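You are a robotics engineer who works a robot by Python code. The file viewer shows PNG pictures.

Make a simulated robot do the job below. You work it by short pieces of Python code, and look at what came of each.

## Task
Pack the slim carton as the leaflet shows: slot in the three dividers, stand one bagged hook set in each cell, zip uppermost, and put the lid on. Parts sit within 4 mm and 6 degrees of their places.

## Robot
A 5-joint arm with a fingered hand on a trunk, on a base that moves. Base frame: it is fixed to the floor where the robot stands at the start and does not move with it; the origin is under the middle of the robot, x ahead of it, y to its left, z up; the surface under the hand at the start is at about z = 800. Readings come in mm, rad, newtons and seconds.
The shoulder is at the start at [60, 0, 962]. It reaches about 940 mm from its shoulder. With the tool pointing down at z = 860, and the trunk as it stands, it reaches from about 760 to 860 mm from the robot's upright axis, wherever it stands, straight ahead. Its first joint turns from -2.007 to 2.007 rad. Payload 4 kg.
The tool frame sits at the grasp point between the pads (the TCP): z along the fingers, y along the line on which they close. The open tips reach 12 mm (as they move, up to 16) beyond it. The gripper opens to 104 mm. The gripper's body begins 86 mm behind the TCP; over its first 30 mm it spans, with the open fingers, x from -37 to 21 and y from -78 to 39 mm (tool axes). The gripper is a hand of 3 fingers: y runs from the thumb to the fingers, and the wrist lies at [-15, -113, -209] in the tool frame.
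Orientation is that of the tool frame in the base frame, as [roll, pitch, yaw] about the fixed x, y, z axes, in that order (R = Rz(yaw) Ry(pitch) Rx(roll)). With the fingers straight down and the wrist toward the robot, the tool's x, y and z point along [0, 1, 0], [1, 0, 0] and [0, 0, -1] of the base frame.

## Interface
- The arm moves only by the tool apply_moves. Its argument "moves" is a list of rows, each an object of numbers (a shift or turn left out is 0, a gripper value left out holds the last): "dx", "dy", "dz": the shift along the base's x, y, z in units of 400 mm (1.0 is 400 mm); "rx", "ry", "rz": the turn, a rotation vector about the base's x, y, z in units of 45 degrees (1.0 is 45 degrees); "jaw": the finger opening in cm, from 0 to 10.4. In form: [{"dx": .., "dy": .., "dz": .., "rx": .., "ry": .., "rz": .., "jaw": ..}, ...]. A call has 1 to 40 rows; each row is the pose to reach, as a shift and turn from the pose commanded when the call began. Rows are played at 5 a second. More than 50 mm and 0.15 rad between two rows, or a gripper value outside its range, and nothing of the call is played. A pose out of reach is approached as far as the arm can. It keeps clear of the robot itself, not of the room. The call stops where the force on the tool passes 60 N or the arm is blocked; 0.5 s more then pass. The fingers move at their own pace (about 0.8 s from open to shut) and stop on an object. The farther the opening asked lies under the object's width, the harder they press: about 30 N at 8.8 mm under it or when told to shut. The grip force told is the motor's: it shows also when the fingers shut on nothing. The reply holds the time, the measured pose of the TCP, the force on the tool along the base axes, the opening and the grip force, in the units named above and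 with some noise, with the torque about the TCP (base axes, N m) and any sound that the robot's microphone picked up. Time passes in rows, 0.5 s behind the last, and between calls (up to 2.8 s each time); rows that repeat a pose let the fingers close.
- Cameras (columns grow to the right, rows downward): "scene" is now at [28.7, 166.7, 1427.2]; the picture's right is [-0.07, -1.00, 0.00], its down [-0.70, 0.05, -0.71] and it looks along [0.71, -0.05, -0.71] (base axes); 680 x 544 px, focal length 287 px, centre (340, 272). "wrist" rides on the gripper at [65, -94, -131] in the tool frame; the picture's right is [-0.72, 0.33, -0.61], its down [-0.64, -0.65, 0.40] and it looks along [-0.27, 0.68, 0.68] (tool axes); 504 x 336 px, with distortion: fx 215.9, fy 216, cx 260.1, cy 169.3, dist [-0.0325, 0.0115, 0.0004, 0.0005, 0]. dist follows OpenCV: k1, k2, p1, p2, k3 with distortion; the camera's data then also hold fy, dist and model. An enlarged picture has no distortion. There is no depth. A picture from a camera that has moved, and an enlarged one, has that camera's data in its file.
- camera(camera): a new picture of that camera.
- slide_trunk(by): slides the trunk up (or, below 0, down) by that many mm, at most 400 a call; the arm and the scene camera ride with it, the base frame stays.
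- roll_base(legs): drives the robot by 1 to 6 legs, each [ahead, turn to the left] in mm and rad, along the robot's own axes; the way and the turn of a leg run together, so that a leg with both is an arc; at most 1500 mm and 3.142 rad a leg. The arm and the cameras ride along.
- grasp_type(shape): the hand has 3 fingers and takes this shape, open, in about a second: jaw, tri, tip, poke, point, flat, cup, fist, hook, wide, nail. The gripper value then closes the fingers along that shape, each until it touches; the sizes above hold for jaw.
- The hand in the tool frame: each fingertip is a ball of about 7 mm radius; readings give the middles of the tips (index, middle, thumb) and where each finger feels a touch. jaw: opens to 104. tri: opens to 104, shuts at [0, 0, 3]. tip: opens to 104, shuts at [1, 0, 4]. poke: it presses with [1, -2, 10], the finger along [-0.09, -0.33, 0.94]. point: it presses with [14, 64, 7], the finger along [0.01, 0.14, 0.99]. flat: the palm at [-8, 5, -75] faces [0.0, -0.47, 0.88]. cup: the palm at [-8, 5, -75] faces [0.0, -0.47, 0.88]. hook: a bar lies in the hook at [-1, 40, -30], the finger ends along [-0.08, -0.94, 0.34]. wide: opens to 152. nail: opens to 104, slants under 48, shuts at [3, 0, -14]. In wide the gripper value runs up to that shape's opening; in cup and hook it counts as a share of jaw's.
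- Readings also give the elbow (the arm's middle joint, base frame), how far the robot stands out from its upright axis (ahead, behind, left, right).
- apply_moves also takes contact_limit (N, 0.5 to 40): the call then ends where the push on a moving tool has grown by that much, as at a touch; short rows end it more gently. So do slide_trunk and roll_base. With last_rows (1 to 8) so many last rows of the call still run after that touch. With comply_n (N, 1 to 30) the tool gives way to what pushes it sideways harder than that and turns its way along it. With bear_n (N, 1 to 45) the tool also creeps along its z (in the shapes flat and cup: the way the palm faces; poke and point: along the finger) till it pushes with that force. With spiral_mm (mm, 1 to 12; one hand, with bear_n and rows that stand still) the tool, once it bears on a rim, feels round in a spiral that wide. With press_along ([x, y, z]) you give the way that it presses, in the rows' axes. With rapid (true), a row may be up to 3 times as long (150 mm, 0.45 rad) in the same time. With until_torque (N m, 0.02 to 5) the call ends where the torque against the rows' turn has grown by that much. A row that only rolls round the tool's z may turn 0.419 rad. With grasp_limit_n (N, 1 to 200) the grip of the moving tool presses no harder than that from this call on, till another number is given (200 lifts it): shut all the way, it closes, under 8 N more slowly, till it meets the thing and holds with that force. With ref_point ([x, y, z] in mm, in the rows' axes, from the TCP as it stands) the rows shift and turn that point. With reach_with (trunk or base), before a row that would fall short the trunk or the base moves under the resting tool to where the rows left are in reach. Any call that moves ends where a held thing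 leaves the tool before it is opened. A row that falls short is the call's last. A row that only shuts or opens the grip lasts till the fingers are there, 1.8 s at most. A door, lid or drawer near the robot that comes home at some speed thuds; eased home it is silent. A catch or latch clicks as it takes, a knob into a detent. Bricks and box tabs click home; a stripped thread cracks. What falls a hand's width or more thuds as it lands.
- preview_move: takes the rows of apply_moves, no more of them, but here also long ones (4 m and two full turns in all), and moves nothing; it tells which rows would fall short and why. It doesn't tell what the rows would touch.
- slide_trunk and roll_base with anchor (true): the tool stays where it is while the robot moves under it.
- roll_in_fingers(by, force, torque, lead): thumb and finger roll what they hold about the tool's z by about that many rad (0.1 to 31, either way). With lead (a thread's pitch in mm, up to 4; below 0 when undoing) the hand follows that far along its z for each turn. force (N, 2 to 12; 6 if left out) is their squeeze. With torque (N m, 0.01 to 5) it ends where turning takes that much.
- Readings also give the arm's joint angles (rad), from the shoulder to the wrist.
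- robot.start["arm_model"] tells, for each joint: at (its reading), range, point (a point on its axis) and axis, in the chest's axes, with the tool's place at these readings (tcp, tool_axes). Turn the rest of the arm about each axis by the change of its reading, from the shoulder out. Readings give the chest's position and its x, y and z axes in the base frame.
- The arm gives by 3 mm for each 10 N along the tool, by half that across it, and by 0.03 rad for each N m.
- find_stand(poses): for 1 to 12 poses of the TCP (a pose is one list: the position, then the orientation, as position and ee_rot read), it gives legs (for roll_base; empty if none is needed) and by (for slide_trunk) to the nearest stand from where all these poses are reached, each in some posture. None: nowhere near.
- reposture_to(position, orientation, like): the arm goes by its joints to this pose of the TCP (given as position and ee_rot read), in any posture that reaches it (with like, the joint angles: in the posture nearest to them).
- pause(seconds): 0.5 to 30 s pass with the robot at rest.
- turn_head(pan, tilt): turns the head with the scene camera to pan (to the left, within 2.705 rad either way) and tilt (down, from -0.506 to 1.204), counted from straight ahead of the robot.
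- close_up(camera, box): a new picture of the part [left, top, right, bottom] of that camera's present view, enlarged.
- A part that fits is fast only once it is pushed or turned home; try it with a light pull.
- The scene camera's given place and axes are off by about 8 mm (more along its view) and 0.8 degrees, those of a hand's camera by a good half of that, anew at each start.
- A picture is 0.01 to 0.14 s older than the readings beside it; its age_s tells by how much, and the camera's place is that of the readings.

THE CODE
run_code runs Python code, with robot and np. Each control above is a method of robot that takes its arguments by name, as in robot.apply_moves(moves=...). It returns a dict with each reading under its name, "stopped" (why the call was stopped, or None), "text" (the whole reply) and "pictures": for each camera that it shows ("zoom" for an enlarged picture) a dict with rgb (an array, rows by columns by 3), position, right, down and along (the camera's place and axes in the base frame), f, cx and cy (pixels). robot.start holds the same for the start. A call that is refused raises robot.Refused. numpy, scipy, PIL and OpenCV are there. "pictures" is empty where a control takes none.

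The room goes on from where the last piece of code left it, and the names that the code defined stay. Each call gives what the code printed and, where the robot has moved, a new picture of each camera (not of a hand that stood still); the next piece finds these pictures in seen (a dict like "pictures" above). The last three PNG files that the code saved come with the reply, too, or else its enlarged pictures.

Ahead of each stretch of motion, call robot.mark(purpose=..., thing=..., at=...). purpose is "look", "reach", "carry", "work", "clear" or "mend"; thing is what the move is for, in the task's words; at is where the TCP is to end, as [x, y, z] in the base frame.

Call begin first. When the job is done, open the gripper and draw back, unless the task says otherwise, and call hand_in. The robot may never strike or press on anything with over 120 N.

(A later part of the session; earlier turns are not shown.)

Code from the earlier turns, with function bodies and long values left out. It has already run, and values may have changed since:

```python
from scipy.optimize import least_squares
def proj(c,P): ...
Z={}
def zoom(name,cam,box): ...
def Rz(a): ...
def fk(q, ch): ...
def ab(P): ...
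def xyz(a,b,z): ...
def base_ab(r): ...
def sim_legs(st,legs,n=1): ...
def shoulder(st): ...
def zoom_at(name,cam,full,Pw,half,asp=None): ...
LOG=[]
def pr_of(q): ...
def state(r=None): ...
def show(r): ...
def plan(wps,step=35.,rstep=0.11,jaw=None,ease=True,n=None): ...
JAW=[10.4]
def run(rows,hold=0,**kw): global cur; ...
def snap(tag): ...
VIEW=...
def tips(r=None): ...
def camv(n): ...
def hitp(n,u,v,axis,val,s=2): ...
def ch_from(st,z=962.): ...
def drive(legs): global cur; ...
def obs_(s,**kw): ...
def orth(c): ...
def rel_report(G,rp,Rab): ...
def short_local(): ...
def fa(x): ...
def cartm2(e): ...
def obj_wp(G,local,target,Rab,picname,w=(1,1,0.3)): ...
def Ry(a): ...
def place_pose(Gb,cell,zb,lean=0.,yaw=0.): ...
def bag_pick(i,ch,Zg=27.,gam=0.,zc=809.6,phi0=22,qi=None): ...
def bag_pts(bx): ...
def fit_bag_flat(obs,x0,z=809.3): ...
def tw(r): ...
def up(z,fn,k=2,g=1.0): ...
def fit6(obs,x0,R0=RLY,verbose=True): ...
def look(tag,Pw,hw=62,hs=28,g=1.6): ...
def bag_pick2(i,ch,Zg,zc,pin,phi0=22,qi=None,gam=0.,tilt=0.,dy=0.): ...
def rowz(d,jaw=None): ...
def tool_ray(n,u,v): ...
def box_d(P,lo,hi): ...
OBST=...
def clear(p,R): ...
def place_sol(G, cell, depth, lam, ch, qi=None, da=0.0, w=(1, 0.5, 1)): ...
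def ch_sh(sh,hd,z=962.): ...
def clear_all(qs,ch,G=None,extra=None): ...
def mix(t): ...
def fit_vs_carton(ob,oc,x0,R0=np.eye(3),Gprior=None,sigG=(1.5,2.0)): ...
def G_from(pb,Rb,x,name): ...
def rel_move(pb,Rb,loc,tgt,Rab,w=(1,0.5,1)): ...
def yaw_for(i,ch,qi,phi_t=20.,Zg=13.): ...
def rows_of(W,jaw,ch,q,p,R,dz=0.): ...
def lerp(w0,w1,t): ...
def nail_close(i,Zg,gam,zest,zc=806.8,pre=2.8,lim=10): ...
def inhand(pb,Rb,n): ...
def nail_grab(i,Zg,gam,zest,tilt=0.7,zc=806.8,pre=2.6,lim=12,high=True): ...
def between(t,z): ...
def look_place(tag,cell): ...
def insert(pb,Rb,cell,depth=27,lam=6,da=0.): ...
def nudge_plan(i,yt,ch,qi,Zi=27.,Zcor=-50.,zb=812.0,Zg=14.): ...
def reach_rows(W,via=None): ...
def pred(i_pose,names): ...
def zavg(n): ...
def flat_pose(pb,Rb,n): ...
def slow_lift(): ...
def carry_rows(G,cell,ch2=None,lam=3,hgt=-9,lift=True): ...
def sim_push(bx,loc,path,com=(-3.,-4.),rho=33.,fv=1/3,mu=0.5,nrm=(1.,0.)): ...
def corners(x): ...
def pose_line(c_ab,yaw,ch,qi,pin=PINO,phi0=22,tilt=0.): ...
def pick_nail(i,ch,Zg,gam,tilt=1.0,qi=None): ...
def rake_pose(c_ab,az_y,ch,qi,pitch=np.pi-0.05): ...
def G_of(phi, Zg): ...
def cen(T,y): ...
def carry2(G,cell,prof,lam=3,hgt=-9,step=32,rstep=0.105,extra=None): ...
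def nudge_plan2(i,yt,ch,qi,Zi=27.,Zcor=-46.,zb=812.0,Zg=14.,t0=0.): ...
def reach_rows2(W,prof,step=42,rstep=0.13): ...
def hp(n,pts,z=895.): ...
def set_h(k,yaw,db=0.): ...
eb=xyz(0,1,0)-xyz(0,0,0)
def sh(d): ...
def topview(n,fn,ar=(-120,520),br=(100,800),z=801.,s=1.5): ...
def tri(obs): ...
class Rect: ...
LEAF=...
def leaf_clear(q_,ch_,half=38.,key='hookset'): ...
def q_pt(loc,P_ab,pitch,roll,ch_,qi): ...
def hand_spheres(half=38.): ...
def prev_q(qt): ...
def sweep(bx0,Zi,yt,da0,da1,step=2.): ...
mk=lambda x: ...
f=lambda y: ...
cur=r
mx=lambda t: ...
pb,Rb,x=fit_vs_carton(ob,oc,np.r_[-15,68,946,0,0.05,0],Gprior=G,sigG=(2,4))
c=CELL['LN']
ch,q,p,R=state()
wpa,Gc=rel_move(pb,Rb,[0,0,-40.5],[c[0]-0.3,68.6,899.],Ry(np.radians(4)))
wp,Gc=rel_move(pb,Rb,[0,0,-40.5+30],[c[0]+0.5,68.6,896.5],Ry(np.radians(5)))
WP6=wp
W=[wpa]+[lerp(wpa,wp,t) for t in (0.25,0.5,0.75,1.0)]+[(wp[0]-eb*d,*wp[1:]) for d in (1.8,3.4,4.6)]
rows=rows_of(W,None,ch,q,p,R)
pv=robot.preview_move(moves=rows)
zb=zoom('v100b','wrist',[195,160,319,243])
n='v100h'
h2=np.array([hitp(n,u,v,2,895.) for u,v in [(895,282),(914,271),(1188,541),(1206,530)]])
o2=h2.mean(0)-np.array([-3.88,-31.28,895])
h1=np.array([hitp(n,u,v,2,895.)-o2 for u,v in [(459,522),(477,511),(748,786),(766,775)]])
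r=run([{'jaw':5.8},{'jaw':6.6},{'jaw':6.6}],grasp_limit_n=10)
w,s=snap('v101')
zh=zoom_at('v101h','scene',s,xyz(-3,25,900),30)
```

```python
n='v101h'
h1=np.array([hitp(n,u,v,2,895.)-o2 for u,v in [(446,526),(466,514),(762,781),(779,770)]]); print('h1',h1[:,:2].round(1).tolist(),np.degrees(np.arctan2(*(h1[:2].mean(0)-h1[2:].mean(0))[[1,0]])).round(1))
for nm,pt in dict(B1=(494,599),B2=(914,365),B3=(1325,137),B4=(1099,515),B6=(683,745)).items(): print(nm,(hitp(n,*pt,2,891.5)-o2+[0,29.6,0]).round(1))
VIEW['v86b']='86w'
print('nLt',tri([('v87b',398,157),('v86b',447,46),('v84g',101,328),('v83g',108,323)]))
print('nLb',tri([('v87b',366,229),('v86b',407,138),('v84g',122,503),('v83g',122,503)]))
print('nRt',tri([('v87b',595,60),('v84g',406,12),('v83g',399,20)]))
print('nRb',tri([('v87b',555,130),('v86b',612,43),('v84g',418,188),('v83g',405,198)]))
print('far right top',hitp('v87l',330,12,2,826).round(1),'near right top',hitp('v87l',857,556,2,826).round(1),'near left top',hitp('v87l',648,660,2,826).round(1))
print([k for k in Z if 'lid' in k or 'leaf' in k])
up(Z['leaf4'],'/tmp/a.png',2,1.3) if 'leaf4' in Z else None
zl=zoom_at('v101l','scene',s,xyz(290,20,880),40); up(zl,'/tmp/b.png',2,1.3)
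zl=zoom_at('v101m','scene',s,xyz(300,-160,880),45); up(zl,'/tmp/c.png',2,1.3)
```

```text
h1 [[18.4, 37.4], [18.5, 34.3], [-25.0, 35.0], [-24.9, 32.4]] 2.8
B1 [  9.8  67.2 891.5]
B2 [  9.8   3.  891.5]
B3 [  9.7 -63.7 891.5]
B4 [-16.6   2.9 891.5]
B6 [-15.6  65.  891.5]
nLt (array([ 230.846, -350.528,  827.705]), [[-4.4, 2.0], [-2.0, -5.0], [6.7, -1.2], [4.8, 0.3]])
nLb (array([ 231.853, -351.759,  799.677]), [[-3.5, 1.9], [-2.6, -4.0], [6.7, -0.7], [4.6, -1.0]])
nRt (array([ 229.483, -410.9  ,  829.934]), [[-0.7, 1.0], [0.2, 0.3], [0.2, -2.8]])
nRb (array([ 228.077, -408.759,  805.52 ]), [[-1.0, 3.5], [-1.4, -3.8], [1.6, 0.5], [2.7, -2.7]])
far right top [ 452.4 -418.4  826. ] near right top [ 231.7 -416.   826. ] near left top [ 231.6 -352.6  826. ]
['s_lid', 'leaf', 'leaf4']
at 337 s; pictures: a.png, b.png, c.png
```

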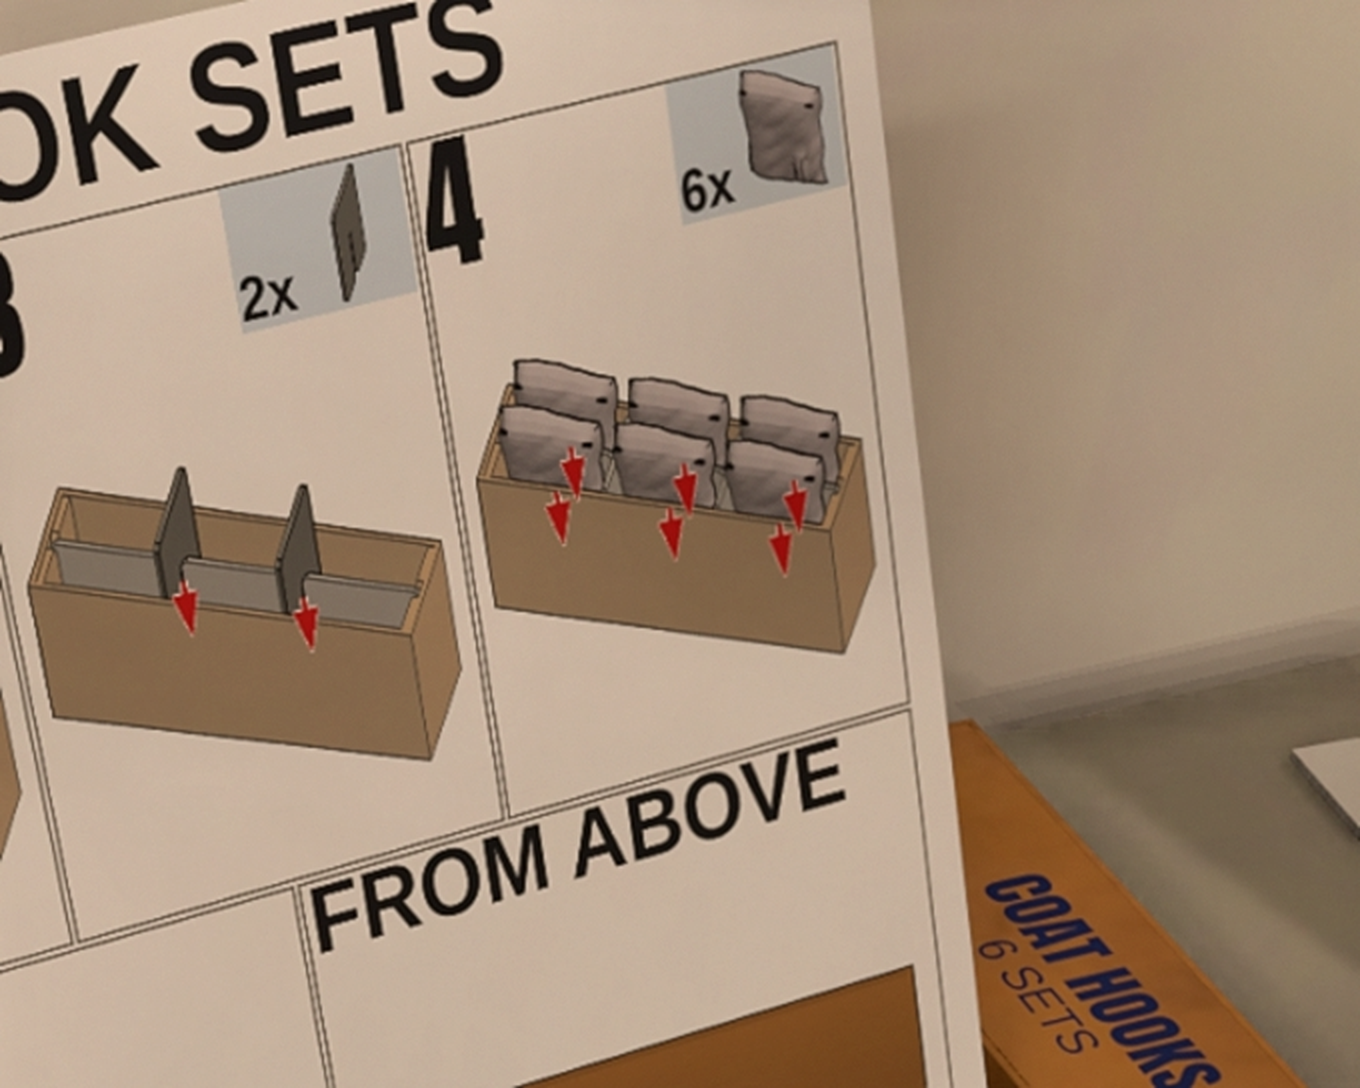

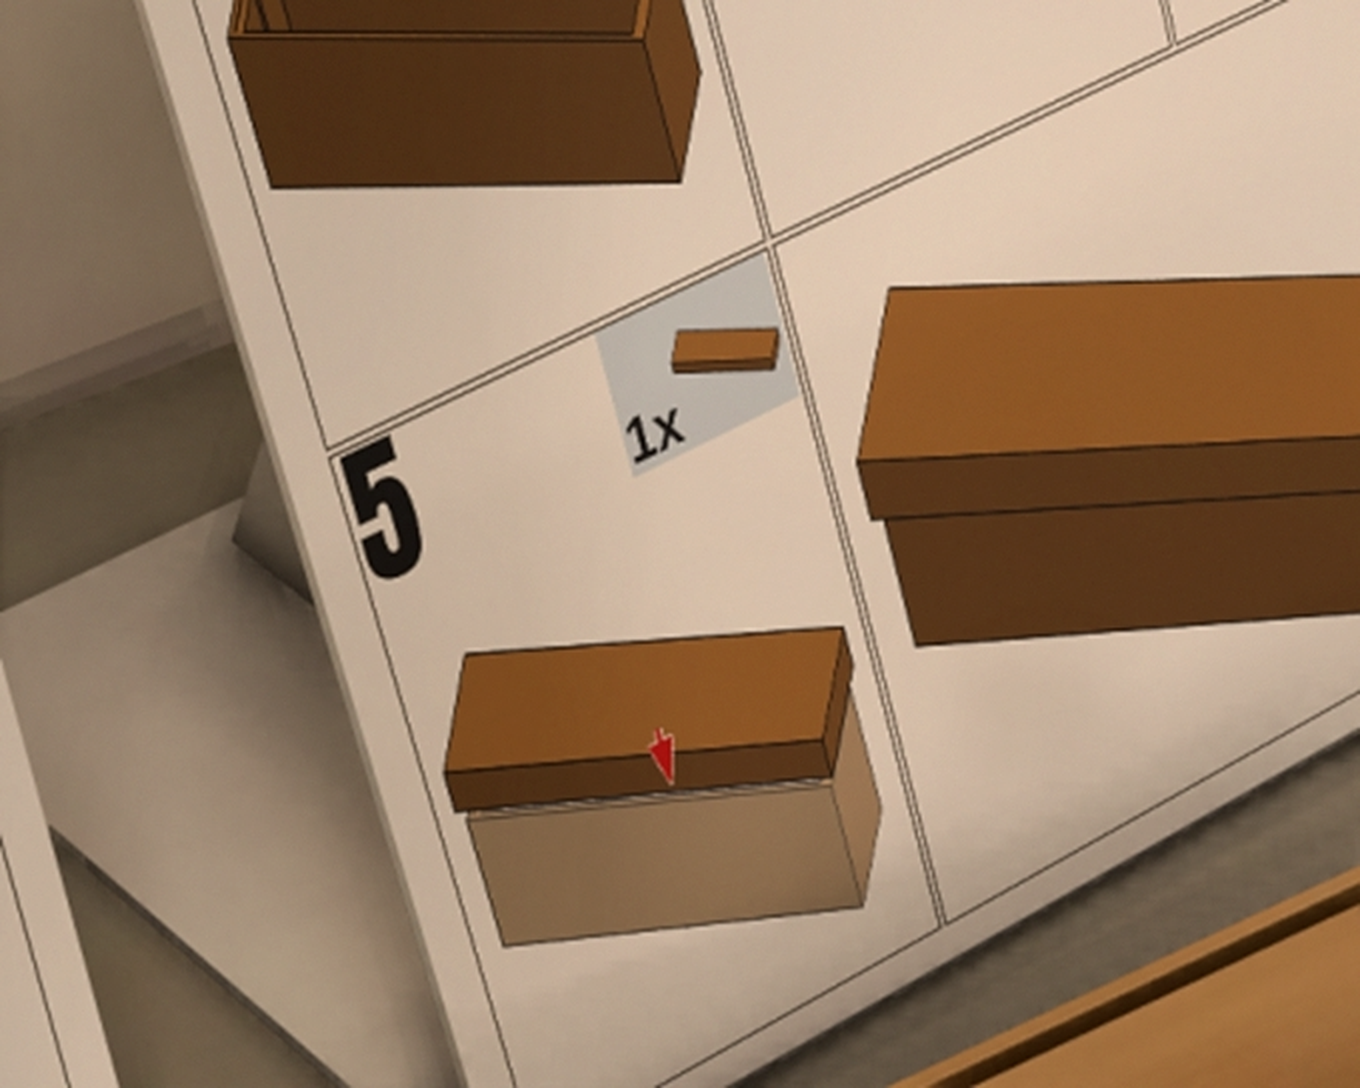

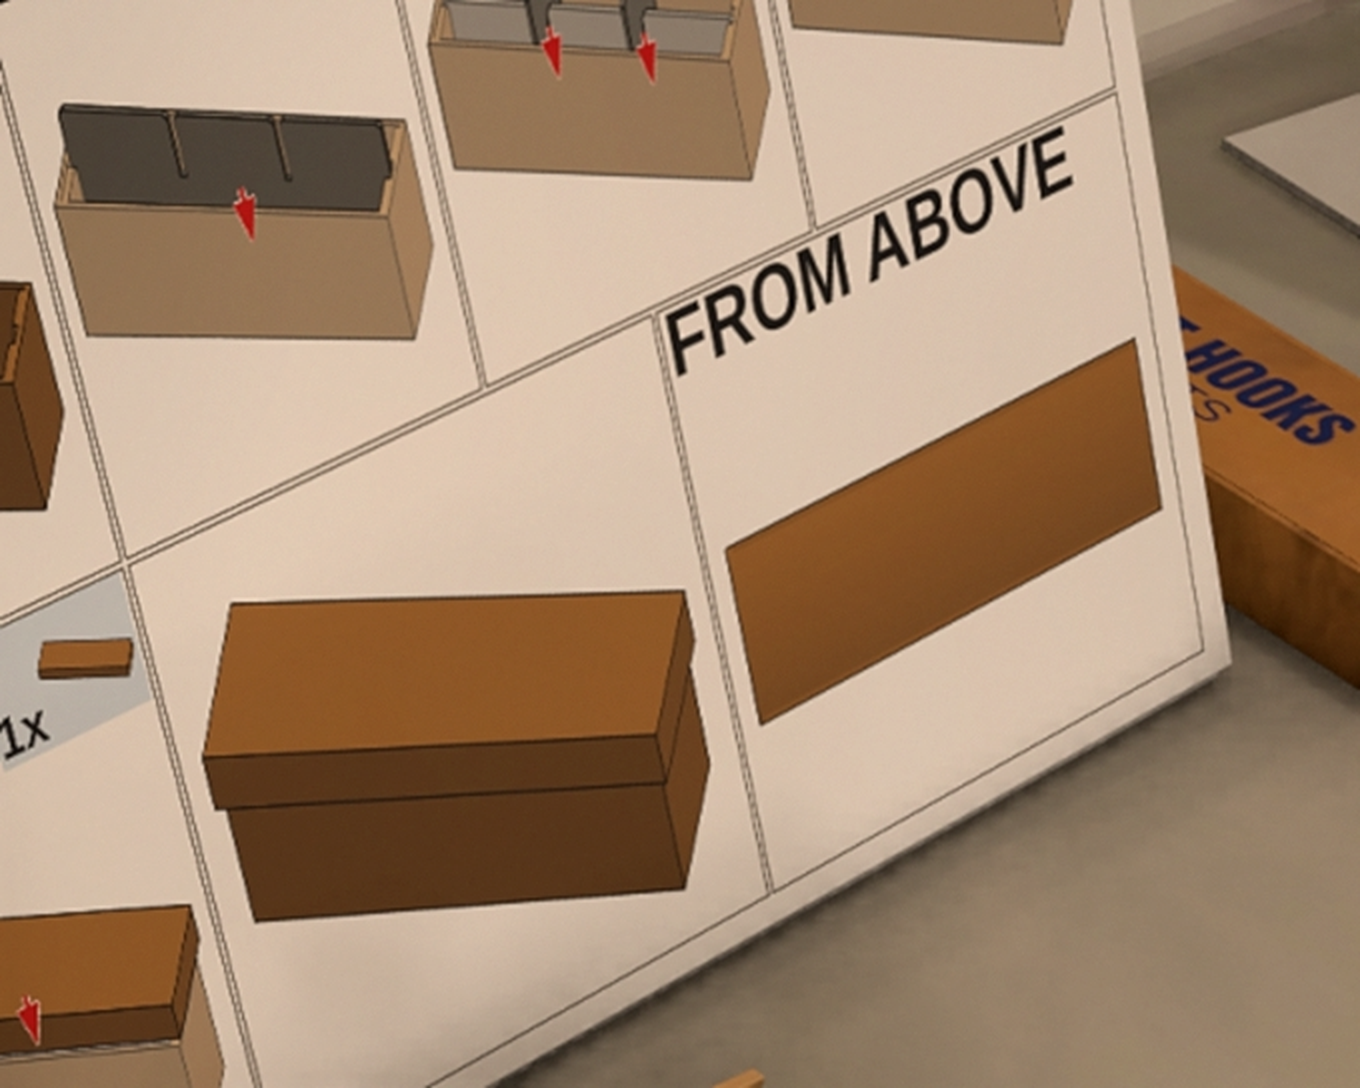

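```python
PINT=np.array([0.3,-0.5,3.5]); LID=np.r_[341.5,-384.0,np.radians(-0.5)]; LL,LW,LH=219.,63.3,26.8
OBST['lid']=([231,-416,800],[451,-352.3,827.3])
print('tray leaflet',tri([('v4s',945,208),('v12s',659,151),('st',978,267)]),hitp('v12s',728,318,2,800.5).round(0))
LEAF['tray']=Rect((252,-520,800),(400,-520,1065),(252,-940,800))
def lidcl(q_,ch_,half=47.,skip=('lid',)):
    p_,R_=fk(q_,ch_); H=hand_spheres(half); Pw=np.array([ab(p_+R_@h[:3]) for h in H]); o={}
    for k,(lo,hi) in OBST.items():
        if k in skip: continue
        d=box_d(Pw,lo,hi)-H[:,3]; o[k]=(round(float(d.min()),1),int(d.argmin()))
    for k in ('cartonleaf','tray'):
        d=LEAF[k].d(Pw)-H[:,3]; o[k]=(round(float(d.min()),1),int(d.argmin()))
    return {k:v for k,v in o.items() if v[0]<30}
for shd in [(-412,174),(-400,185),(-420,160)]:
    chP=ch_sh(shd,-88,972.); print(shd)
    for skew,t in ((3,4),(5,4),(7,4),(5,0)):
        wp,qq,phi=pose_line(np.r_[250,-384,817.5],np.radians(skew),chP,np.array([-0.8,1.25,0.6,0.3,1.0]),pin=PINT,tilt=t)
        p_,R_=fk(qq,chP); print('  grasp1',skew,t,'phi',round(phi,1),qq.round(2),ab(p_+R_@PINT).round(1),lidcl(qq,chP,skip=()))
    for z in (890,925):
        wp,qq,phi=pose_line(np.r_[-3.3,0.8,z],np.radians(90),chP,np.array([-1.1,0.2,2.3,0.0,-0.5]),pin=PINT); print('  place',z,round(phi,1),qq.round(2),prev_q(qq) if shd[0]==-412 else '')
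```

```text
tray leaflet (array([ 394.134, -506.524, 1066.747]), [[-1.2, -0.4], [-0.1, -0.6], [0.8, 0.9]]) [ 252. -514.  800.]
(-412, 174)
  grasp1 3 4 phi 42.9 [-0.79  1.25  0.64  0.36  1.06] [ 250.  -384.   817.5] {'table': (5.8, 0), 'lid': (4.2, 8), 'cartonleaf': (12.1, 3)}
  grasp1 5 4 phi 39.3 [-0.79  1.31  0.5   0.49  1.  ] [ 250.  -384.   817.5] {'table': (5.9, 0), 'lid': (3.7, 8), 'cartonleaf': (13.4, 3)}
  grasp1 7 4 phi 36.3 [-0.79  1.44  0.21  0.67  0.94] [ 249.9 -383.8  817.5] {'table': (6.0, 0), 'lid': (3.8, 8), 'cartonleaf': (14.8, 3)}
  grasp1 5 0 phi 43.1 [-0.79  1.22  0.72  0.26  1.  ] [ 250.  -384.   817.5] {'table': (7.6, 3), 'lid': (4.5, 8), 'cartonleaf': (11.8, 3)}
  place 890 -18.1 [-1.15 -0.01  2.33  0.11 -0.5 ] every row is in reach
  place 925 -18.1 [-1.15 -0.07  2.28  0.22 -0.5 ] every row is in reach
(-400, 185)
  grasp1 3 4 phi 40.9 [-0.77  1.26  0.6   0.41  1.02] [ 250.  -384.   817.5] {'table': (5.9, 0), 'lid': (4.3, 8), 'cartonleaf': (12.1, 3)}
  grasp1 5 4 phi 37.5 [-0.77  1.33  0.45  0.54  0.97] [ 250.  -384.   817.5] {'table': (5.9, 0), 'lid': (4.0, 8), 'cartonleaf': (13.5, 3)}
  grasp1 7 4 phi 35.1 [-0.77  1.44  0.21  0.68  0.92] [ 249.5 -383.3  817.5] {'table': (6.1, 0), 'lid': (4.3, 8), 'cartonleaf': (14.7, 3)}
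  grasp1 5 0 phi 41.2 [-0.77  1.22  0.69  0.3   0.97] [ 250.  -384.   817.5] {'table': (7.7, 3), 'lid': (4.7, 8), 'cartonleaf': (11.8, 3)}
  place 890 -19.7 [-1.12 -0.03  2.36  0.09 -0.54] 
  place 925 -19.7 [-1.12 -0.1   2.31  0.21 -0.54] 
(-420, 160)
  grasp1 3 4 phi 45.1 [-0.81  1.21  0.73  0.28  1.09] [ 250.  -384.   817.5] {'table': (5.8, 0), 'lid': (4.2, 8), 'cartonleaf': (12.1, 3)}
  grasp1 5 4 phi 41.1 [-0.81  1.25  0.62  0.4   1.03] [ 250.  -384.   817.5] {'table': (5.9, 0), 'lid': (3.5, 8), 'cartonleaf': (13.4, 3)}
  grasp1 7 4 phi 37.7 [-0.81  1.31  0.48  0.52  0.97] [ 250.  -384.   817.5] {'table': (5.9, 0), 'lid': (3.4, 8), 'cartonleaf': (14.8, 3)}
  grasp1 5 0 phi 45.1 [-0.81  1.19  0.79  0.19  1.03] [ 250.  -384.   817.5] {'table': (7.6, 3), 'lid': (4.3, 8), 'cartonleaf': (11.8, 3)}
  place 890 -16.4 [-1.18  0.    2.31  0.13 -0.46] 
  place 925 -16.4 [-1.18 -0.06  2.27  0.24 -0.46]
at 337 s; pictures: scene, wrist
```

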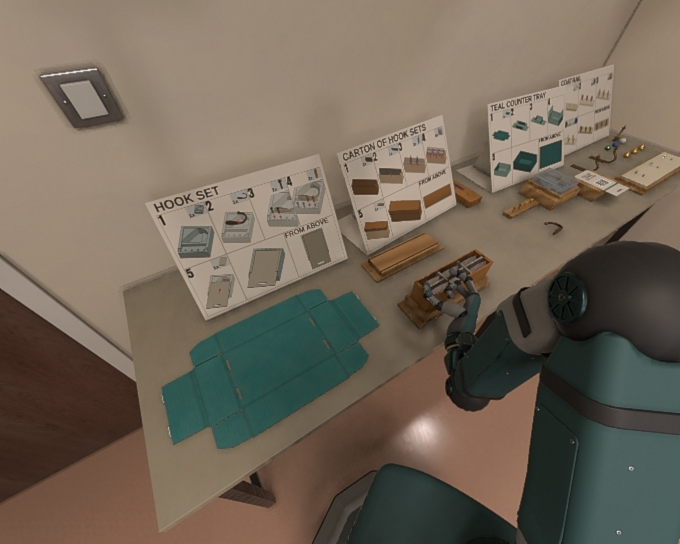

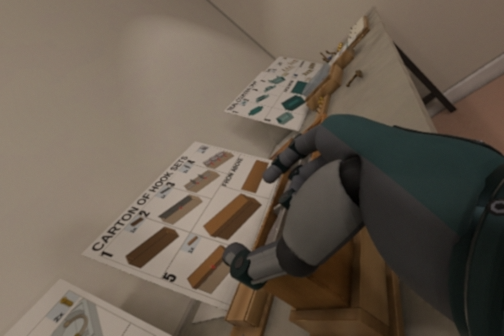

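```python
ch,q,p,R=state(); pr=pr_of(q)
wps=[(p+xyz(8,1,24)-xyz(0,0,0),pr[0]+0.06,pr[1]-0.04,6.8),(xyz(45,80,975),pr[0]+0.4,pr[1]-0.32,7.4),(xyz(115,95,975),2.2,1.05,8.2)]
rows,qs=plan(wps,step=40,rstep=0.14); print(len(rows),{k:v for k,v in clear_all(qs,ch).items() if v[0]<40},np.max(qs,0).round(2),qs[-1].round(2))
b0=base_ab(cur)
s_=least_squares(lambda x: shoulder(sim_legs(b0,[[x[0],x[1]]])[-1])-np.array([-412,170.]),[177,-0.44]); legs=[[float(s_.x[0]),float(s_.x[1])]]
S=sim_legs(b0,legs,6); print(legs,np.round([[x_[0],x_[1],np.degrees(x_[2])] for x_ in S[1::2]]).tolist(),[ab(fk(qs[-1],ch_from(x_,972.))[0]).round(0).tolist() for x_ in S[1::2]],[lidcl(qs[-1],ch_from(x_,972.),57) for x_ in S])
robot.mark(purpose='reach',thing='lid',at=list(map(float,xyz(252,-384,815))))
r=run(rows)
r=robot.grasp_type(shape='tip'); cur=r; LOG.append(r); JAW[0]=10.4; show(r); print(cur['fingertips'])
r=drive(legs)
r=robot.turn_head(pan=0.95,tilt=0.85); cur=r; LOG.append(r)
w,s=snap('v102'); VIEW['v102s']='102s'; VIEW['v102w']='102w'
zh=zoom_at('v102h','scene',s,xyz(0,0,890),76); up(zh,'/tmp/a.png',2,1.7); VIEW['v102h']='102s'
zh=zoom_at('v102g','scene',s,xyz(270,-384,815),36); up(zh,'/tmp/b.png',2,1.5); VIEW['v102g']='102s'
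za=zoom_at('v102a','wrist',w,xyz(310,-384,815),75); up(za,'/tmp/c.png',2,1.5); VIEW['v102a']='102w'
```

```text
10 {'carton': (25.0, 0, 8)} [-0.45  0.47  2.53 -0.    1.61] [-0.59  0.21  2.   -0.    1.05]
[[181.71817135110908, -0.4461396243378264]] [[-435.0, 349.0, -71.0], [-420.0, 290.0, -80.0], [-414.0, 230.0, -88.0]] [[86.0, -42.0, 975.0], [38.0, -174.0, 975.0], [-30.0, -297.0, 975.0]] [{}, {}, {}, {}, {}, {}]
t 339.1 stop None abz [117.6  95.1 975.5] F [ 0.5 -0.   0.5] T [0.01, -0.02, 0.0] open 80.0 grip 0.0 q [-0.595  0.211  1.988  0.005  1.045] cz 972.3
t 340.0 stop None abz [117.5  95.2 975.6] F [-0.8  0.4 -0.1] T [-0.04, 0.0, -0.01] open 96.6 grip 0.0 q [-0.595  0.211  1.99   0.002  1.047] cz 972.3
[[-0.1, 58.2, 1.4], [-8.8, -4.8, -47.0], [0.2, -59.8, 1.8]]
base [-411.7  228.9] -88.1 shoulder [-409.7  169. ]
t 342.1 stop None abz [ -23.7 -296.3  976.2] F [0.6 0.3 0.2] T [0.01, 0.0, 0.02] open 96.6 grip 0.0 q [-0.597  0.209  1.991  0.002  1.047] cz 973.0
at 346 s; pictures: scene, wrist, a.png, b.png, c.png
```

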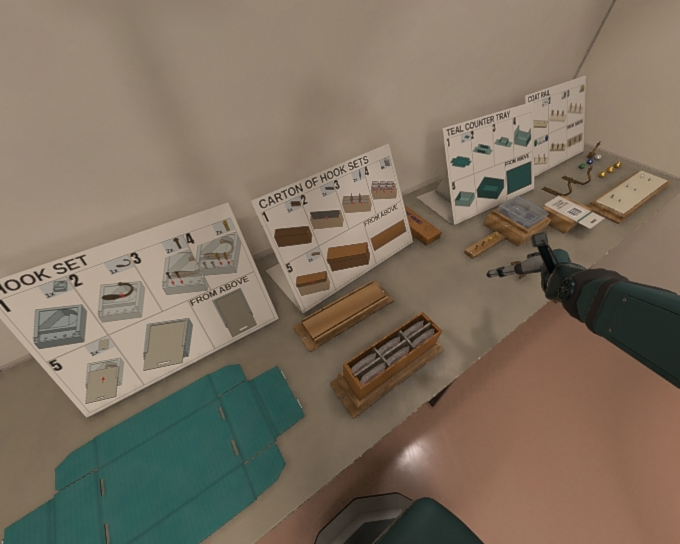

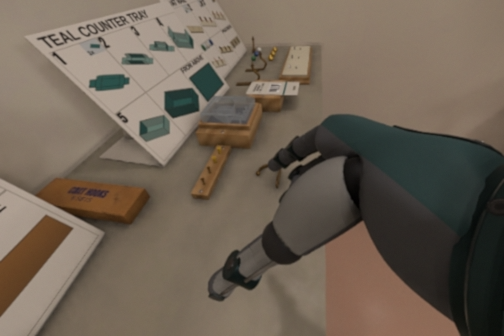

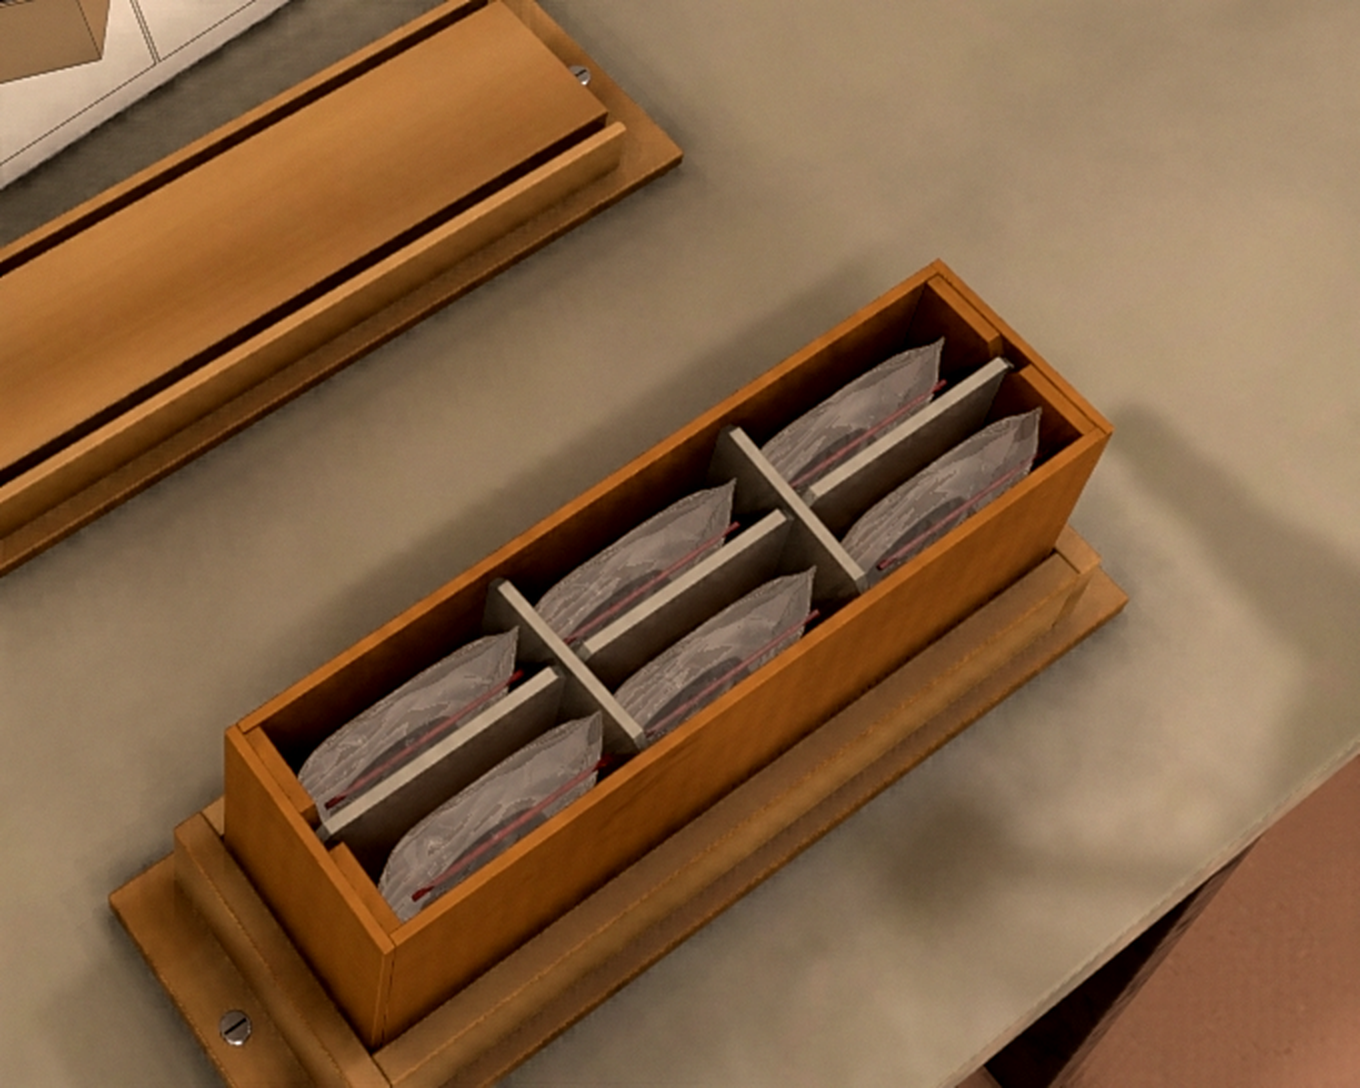

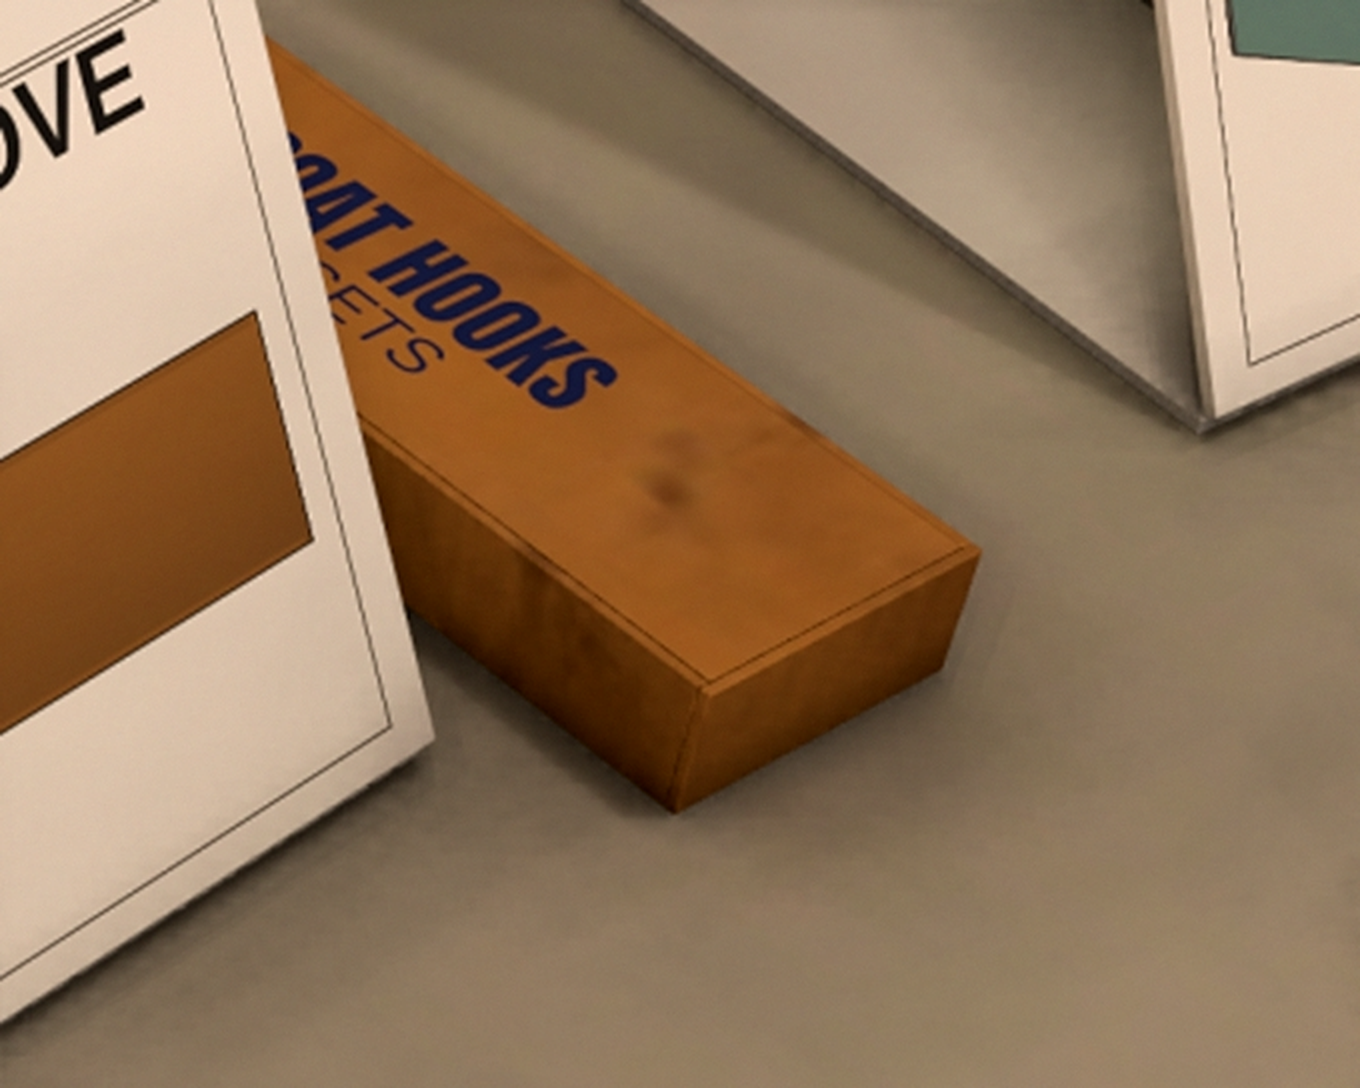

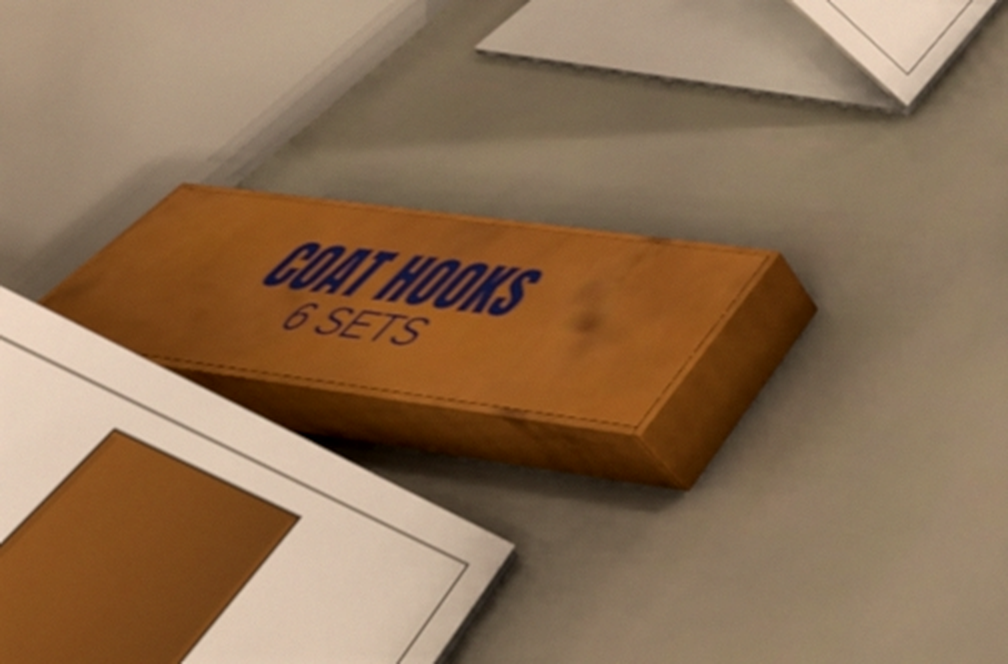

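```python
def lid_pts(L,Wd,H):
    o={}
    for e,sx in (('n',-1),('f',1)):
        for s_,sy in (('L',1),('R',-1)):
            for t_,z in (('t',H),('b',0.)): o[e+s_+t_]=np.array([sx*L/2,sy*Wd/2,z])
    return o
OL=obs_(2,nLt=[('v102g',708,695),('v102a',640,436),('v87b',398,157),('v86b',447,46),('v84g',101,328),('v83g',108,323),('v87l',648,660)],
 nLb=[('v102g',675,814),('v102a',687,491),('v87b',366,229),('v86b',407,138),('v84g',122,503),('v83g',122,503)],
 nRt=[('v102g',982,551),('v102a',779,252),('v87b',595,60),('v84g',406,12),('v83g',399,20),('v87l',857,556)],
 nRb=[('v102g',943,669),('v102a',817,308),('v87b',555,130),('v86b',612,43),('v84g',418,188),('v83g',405,198)],
 fRt=[('v102a',184,183),('v87l',330,12)])
vs=sorted({VIEW[n] for k in OL for n,_,_ in OL[k]}); cams={n:camv(n) for k in OL for n,_,_ in OL[k]}
def res(x):
    M=lid_pts(*x[3:6]); o=[]
    for k in OL:
        for n,u,v in OL[k]:
            j=vs.index(VIEW[n]); o.append(proj(cams[n],xyz(*(np.r_[x[:2],800.5]+Rz(x[2])@M[k]+x[6+3*j:9+3*j])))[0]-[u,v])
    return np.r_[np.concatenate(o),x[6:]/1.3]
s_=least_squares(res,np.r_[341,-384,0,219,63,27,np.zeros(3*len(vs))]); x=s_.x
print(x[:2].round(1),np.degrees(x[2]).round(2),x[3:6].round(1),dict(zip(vs,x[6:].reshape(-1,3).round(1).tolist())),np.abs(res(x)).max().round(1))
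LID=x[:3].copy(); LL,LW,LH=x[3:6]
n='v102h'
cs=np.array([hitp(n,u,v,2,896.5) for u,v in [(225,730),(386,955),(938,258),(1114,431)]]); print('corners',cs.round(1).tolist()); o_=cs.mean(0)-[-3.3,0.8,896.5]; print('off',o_.round(1),'yaw',np.degrees(np.arctan2(*(cs[:2].mean(0)-cs[2:].mean(0))[[1,0]])).round(2))
for nm,pts in dict(h1=[(497,585),(507,578),(633,740),(643,734)],h2=[(729,432),(738,426),(855,581),(865,575)]).items():
    P_=np.array([hitp(n,u,v,2,894.5)-o_ for u,v in pts]); print(nm,P_[:,:2].mean(0).round(1), np.degrees(np.arctan2(*(P_[:2].mean(0)-P_[2:].mean(0))[[1,0]])).round(1))
for nm,pt in dict(B1=(518,626),B2=(735,478),B3=(944,337),B4=(815,565),B5=(1042,406),B6=(601,710)).items(): print(nm,(hitp(n,*pt,2,891.5)-o_+[0,29.6,0]).round(1))
```

```text
[ 340.7 -382.9] -0.37 [219.1  63.   26.5] {'102s': [-0.3, 0.2, 0.0], '102w': [0.5, 1.1, 0.3], '83s': [0.5, -0.0, -0.1], '84s': [0.5, 0.2, 0.2], '86w': [-1.1, -0.2, -0.0], '87w': [0.0, -1.4, -0.1]} 1.2
corners [[25.9, 107.6, 896.5], [-31.1, 107.7, 896.5], [25.8, -104.0, 896.5], [-31.5, -103.2, 896.5]]
off [0.6 1.2 0. ] yaw 89.92
h1 [-2.9 34.6] 1.8
h2 [ -3.1 -32.2] -2.8
B1 [ 10.1  67.5 891.5]
B2 [ 10.2   3.2 891.5]
B3 [  9.9 -63.8 891.5]
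B4 [-16.4   3.1 891.5]
B5 [-16.6 -69.2 891.5]
B6 [-15.3  65.  891.5]
at 346 s; pictures: none, as the robot has not moved
```

```python
ch,q,p,R=state(); OBST['lid']=([231,-415,800],[451,-350.8,827])
g1=np.r_[249.5,-382.4,816.5]
wg,qg,phi=pose_line(g1,np.radians(4.3),ch,np.array([-0.8,1.25,0.6,0.3,1.0]),pin=PINT,tilt=3); pg,Rg=fk(qg,ch); print(phi,qg.round(2))
ea=xyz(1,0,0)-xyz(0,0,0); ez=np.array([0,0,1.])
wps=[(xyz(100,-345,925),wg[1],wg[2],9.0),(pg-ea*48+ez*38,wg[1],wg[2],8.2),(pg-ea*14+ez*9,wg[1],wg[2],8.2),(pg,wg[1],wg[2],8.2)]
rows,qs=plan(wps,step=38,rstep=0.12)
best={}
for k,q_ in enumerate(qs):
    for kk,v in lidcl(q_,ch,47,skip=()).items():
        if v[0]<best.get(kk,(99,))[0]: best[kk]=(*v,k)
print(len(rows),best)
pv=robot.preview_move(moves=rows); print(pv['text'][:60]); assert 'every row' in pv['text'] and min(v[0] for v in best.values())>2
robot.mark(purpose='reach',thing='lid',at=list(map(float,pg)))
r=run(rows); print(cur['fingertips'],cur.get('touch'),[ab(t).round(1) for t in tips()])
w,s=snap('v103'); VIEW['v103s']='103s'; VIEW['v103w']='103w'
za=zoom('v103b','wrist',[170,130,350,300]); up(za,'/tmp/c.png',2,1.6); VIEW['v103b']='103w'
zh=zoom_at('v103g','scene',s,xyz(245,-384,825),30); up(zh,'/tmp/b.png',2,1.5); VIEW['v103g']='103s'
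```

```text
41.90532868454183 [-0.79  1.21  0.71  0.32  1.02]
10 {'lid': (4.0, 8, 9), 'table': (5.7, 0, 9), 'cartonleaf': (11.9, 3, 9)}
every row is in reach
fingertips at the last pose, as now be
t 350.7 stop None abz [ 248.1 -382.5  818.1] F [ 0.5 -0.4 -0.7] T [0.0, 0.01, 0.0] open 84.1 grip 0.1 q [-0.796  1.215  0.705  0.33   1.023] cz 973.0
[[-0.1, 48.2, 4.9], [-8.8, -4.8, -47.0], [-0.1, -48.2, 3.7]] None [array([ 254.9, -430. ,  811.8]), array([ 210.1, -382.1,  847.5]), array([ 246.8, -334.1,  817.9])]
at 351 s; pictures: scene, wrist, c.png, b.png
```

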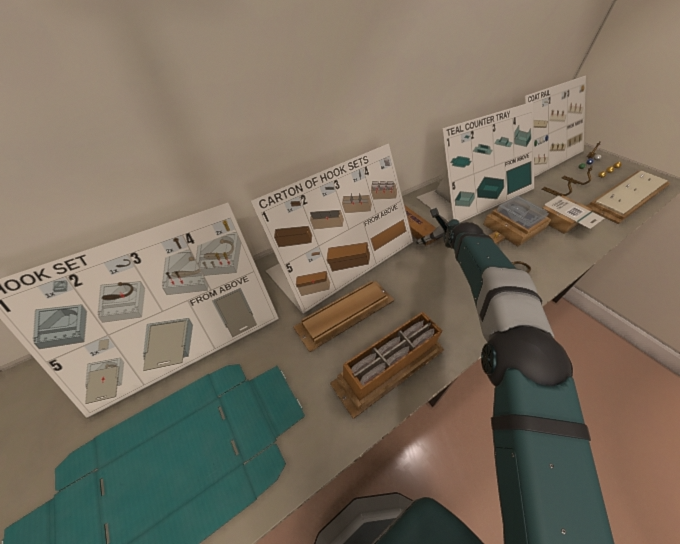

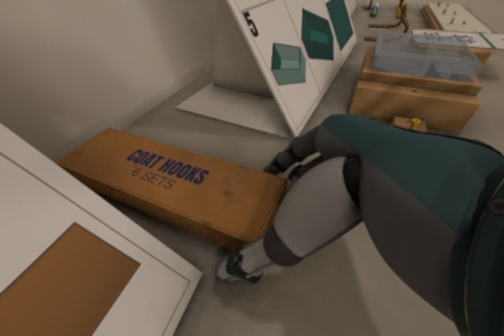

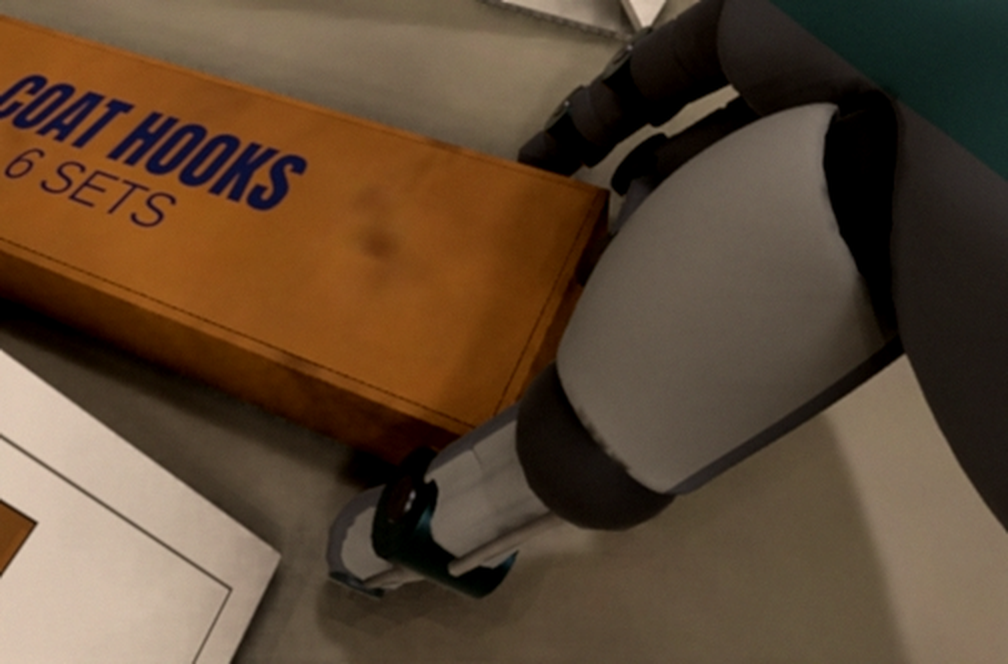

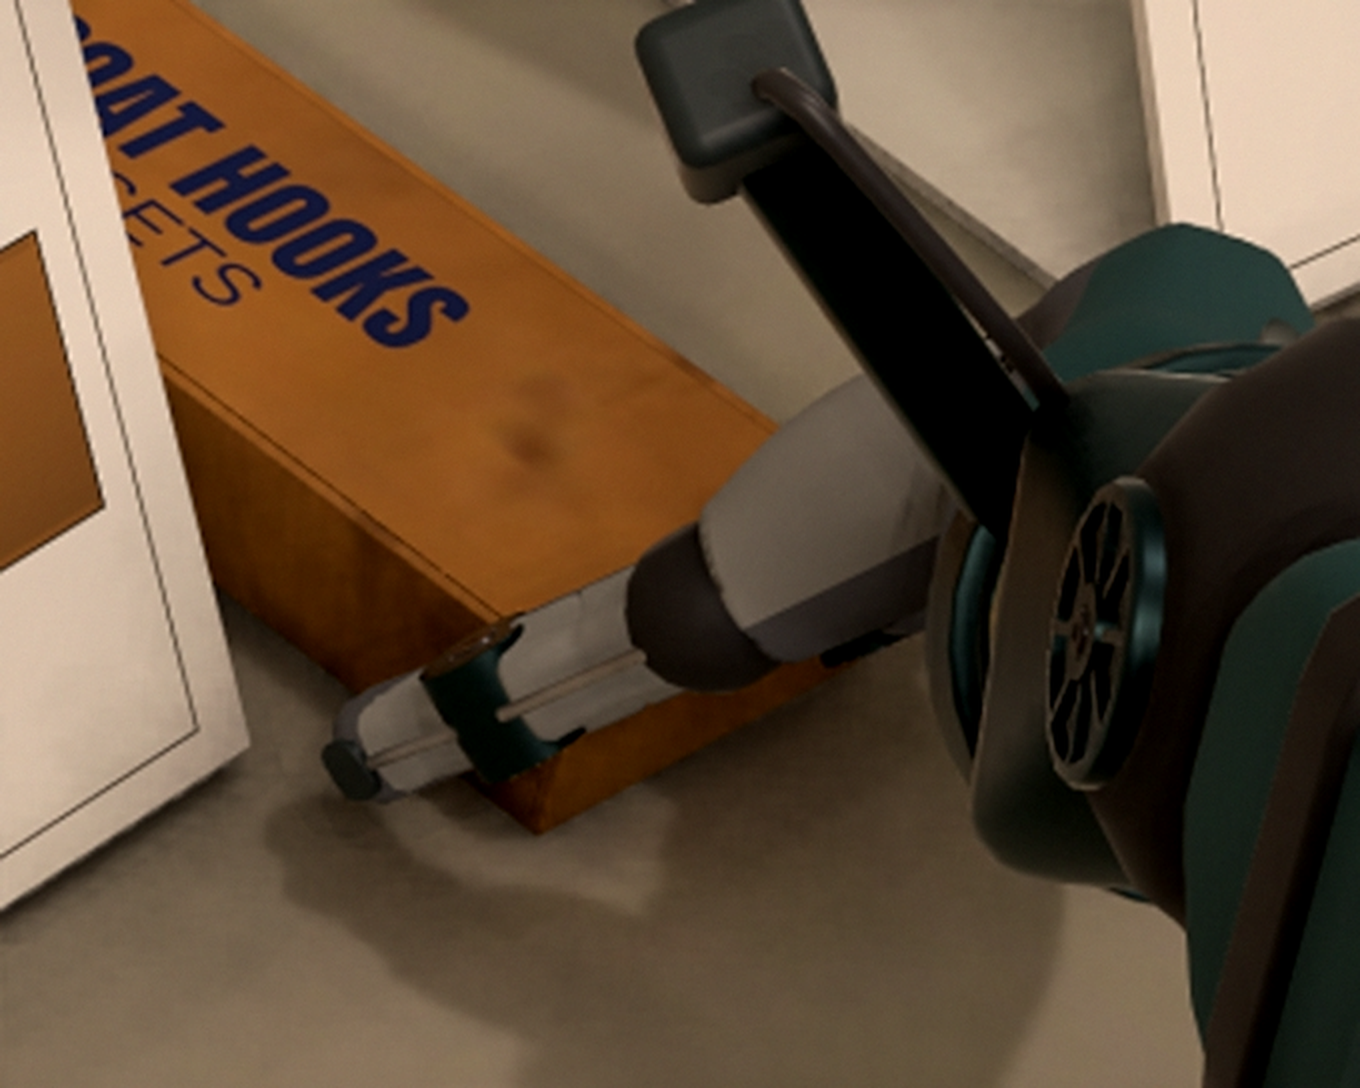

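```python
r=run([{'jaw':6.8},{'jaw':5.4}],grasp_limit_n=9); print(cur['fingertips'],cur.get('touch'),tw(cur),[ab(t).round(1) for t in tips()])
w,s=snap('v104'); VIEW['v104s']='104s'; VIEW['v104w']='104w'
za=zoom('v104b','wrist',[40,110,310,290]); up(za,'/tmp/c.png',2,1.6); VIEW['v104b']='104w'
```

```text
t 352.4 stop None abz [ 248.2 -382.5  817.9] F [ 0.6  0.1 -1. ] T [-0.01, -0.03, 0.0] open 58.5 grip 8.9 q [-0.796  1.213  0.709  0.325  1.025] cz 973.0
    mean force: [-0.17, 0.16, 0.0]
    touch: [[0.3, 30.9, 3.6], -, [-0.8, -34.2, 1.9]]
[[-0.2, 35.0, 3.4], [-9.0, -4.1, -53.3], [0.2, -38.9, 2.6]] [[0.3, 30.9, 3.6], None, [-0.8, -34.2, 1.9]] [(array([ 252.9, -417. ,  813.4]), array([0.2, 4.1, 0.4])), (array([ 247.1, -343.5,  818.1]), array([-0.9, -4.8, -0.4]))] [array([ 252.9, -417. ,  813.4]), array([ 205.8, -383.3,  851.7]), array([ 247.1, -343.5,  818.1])]
at 352 s; pictures: scene, wrist, c.png
```

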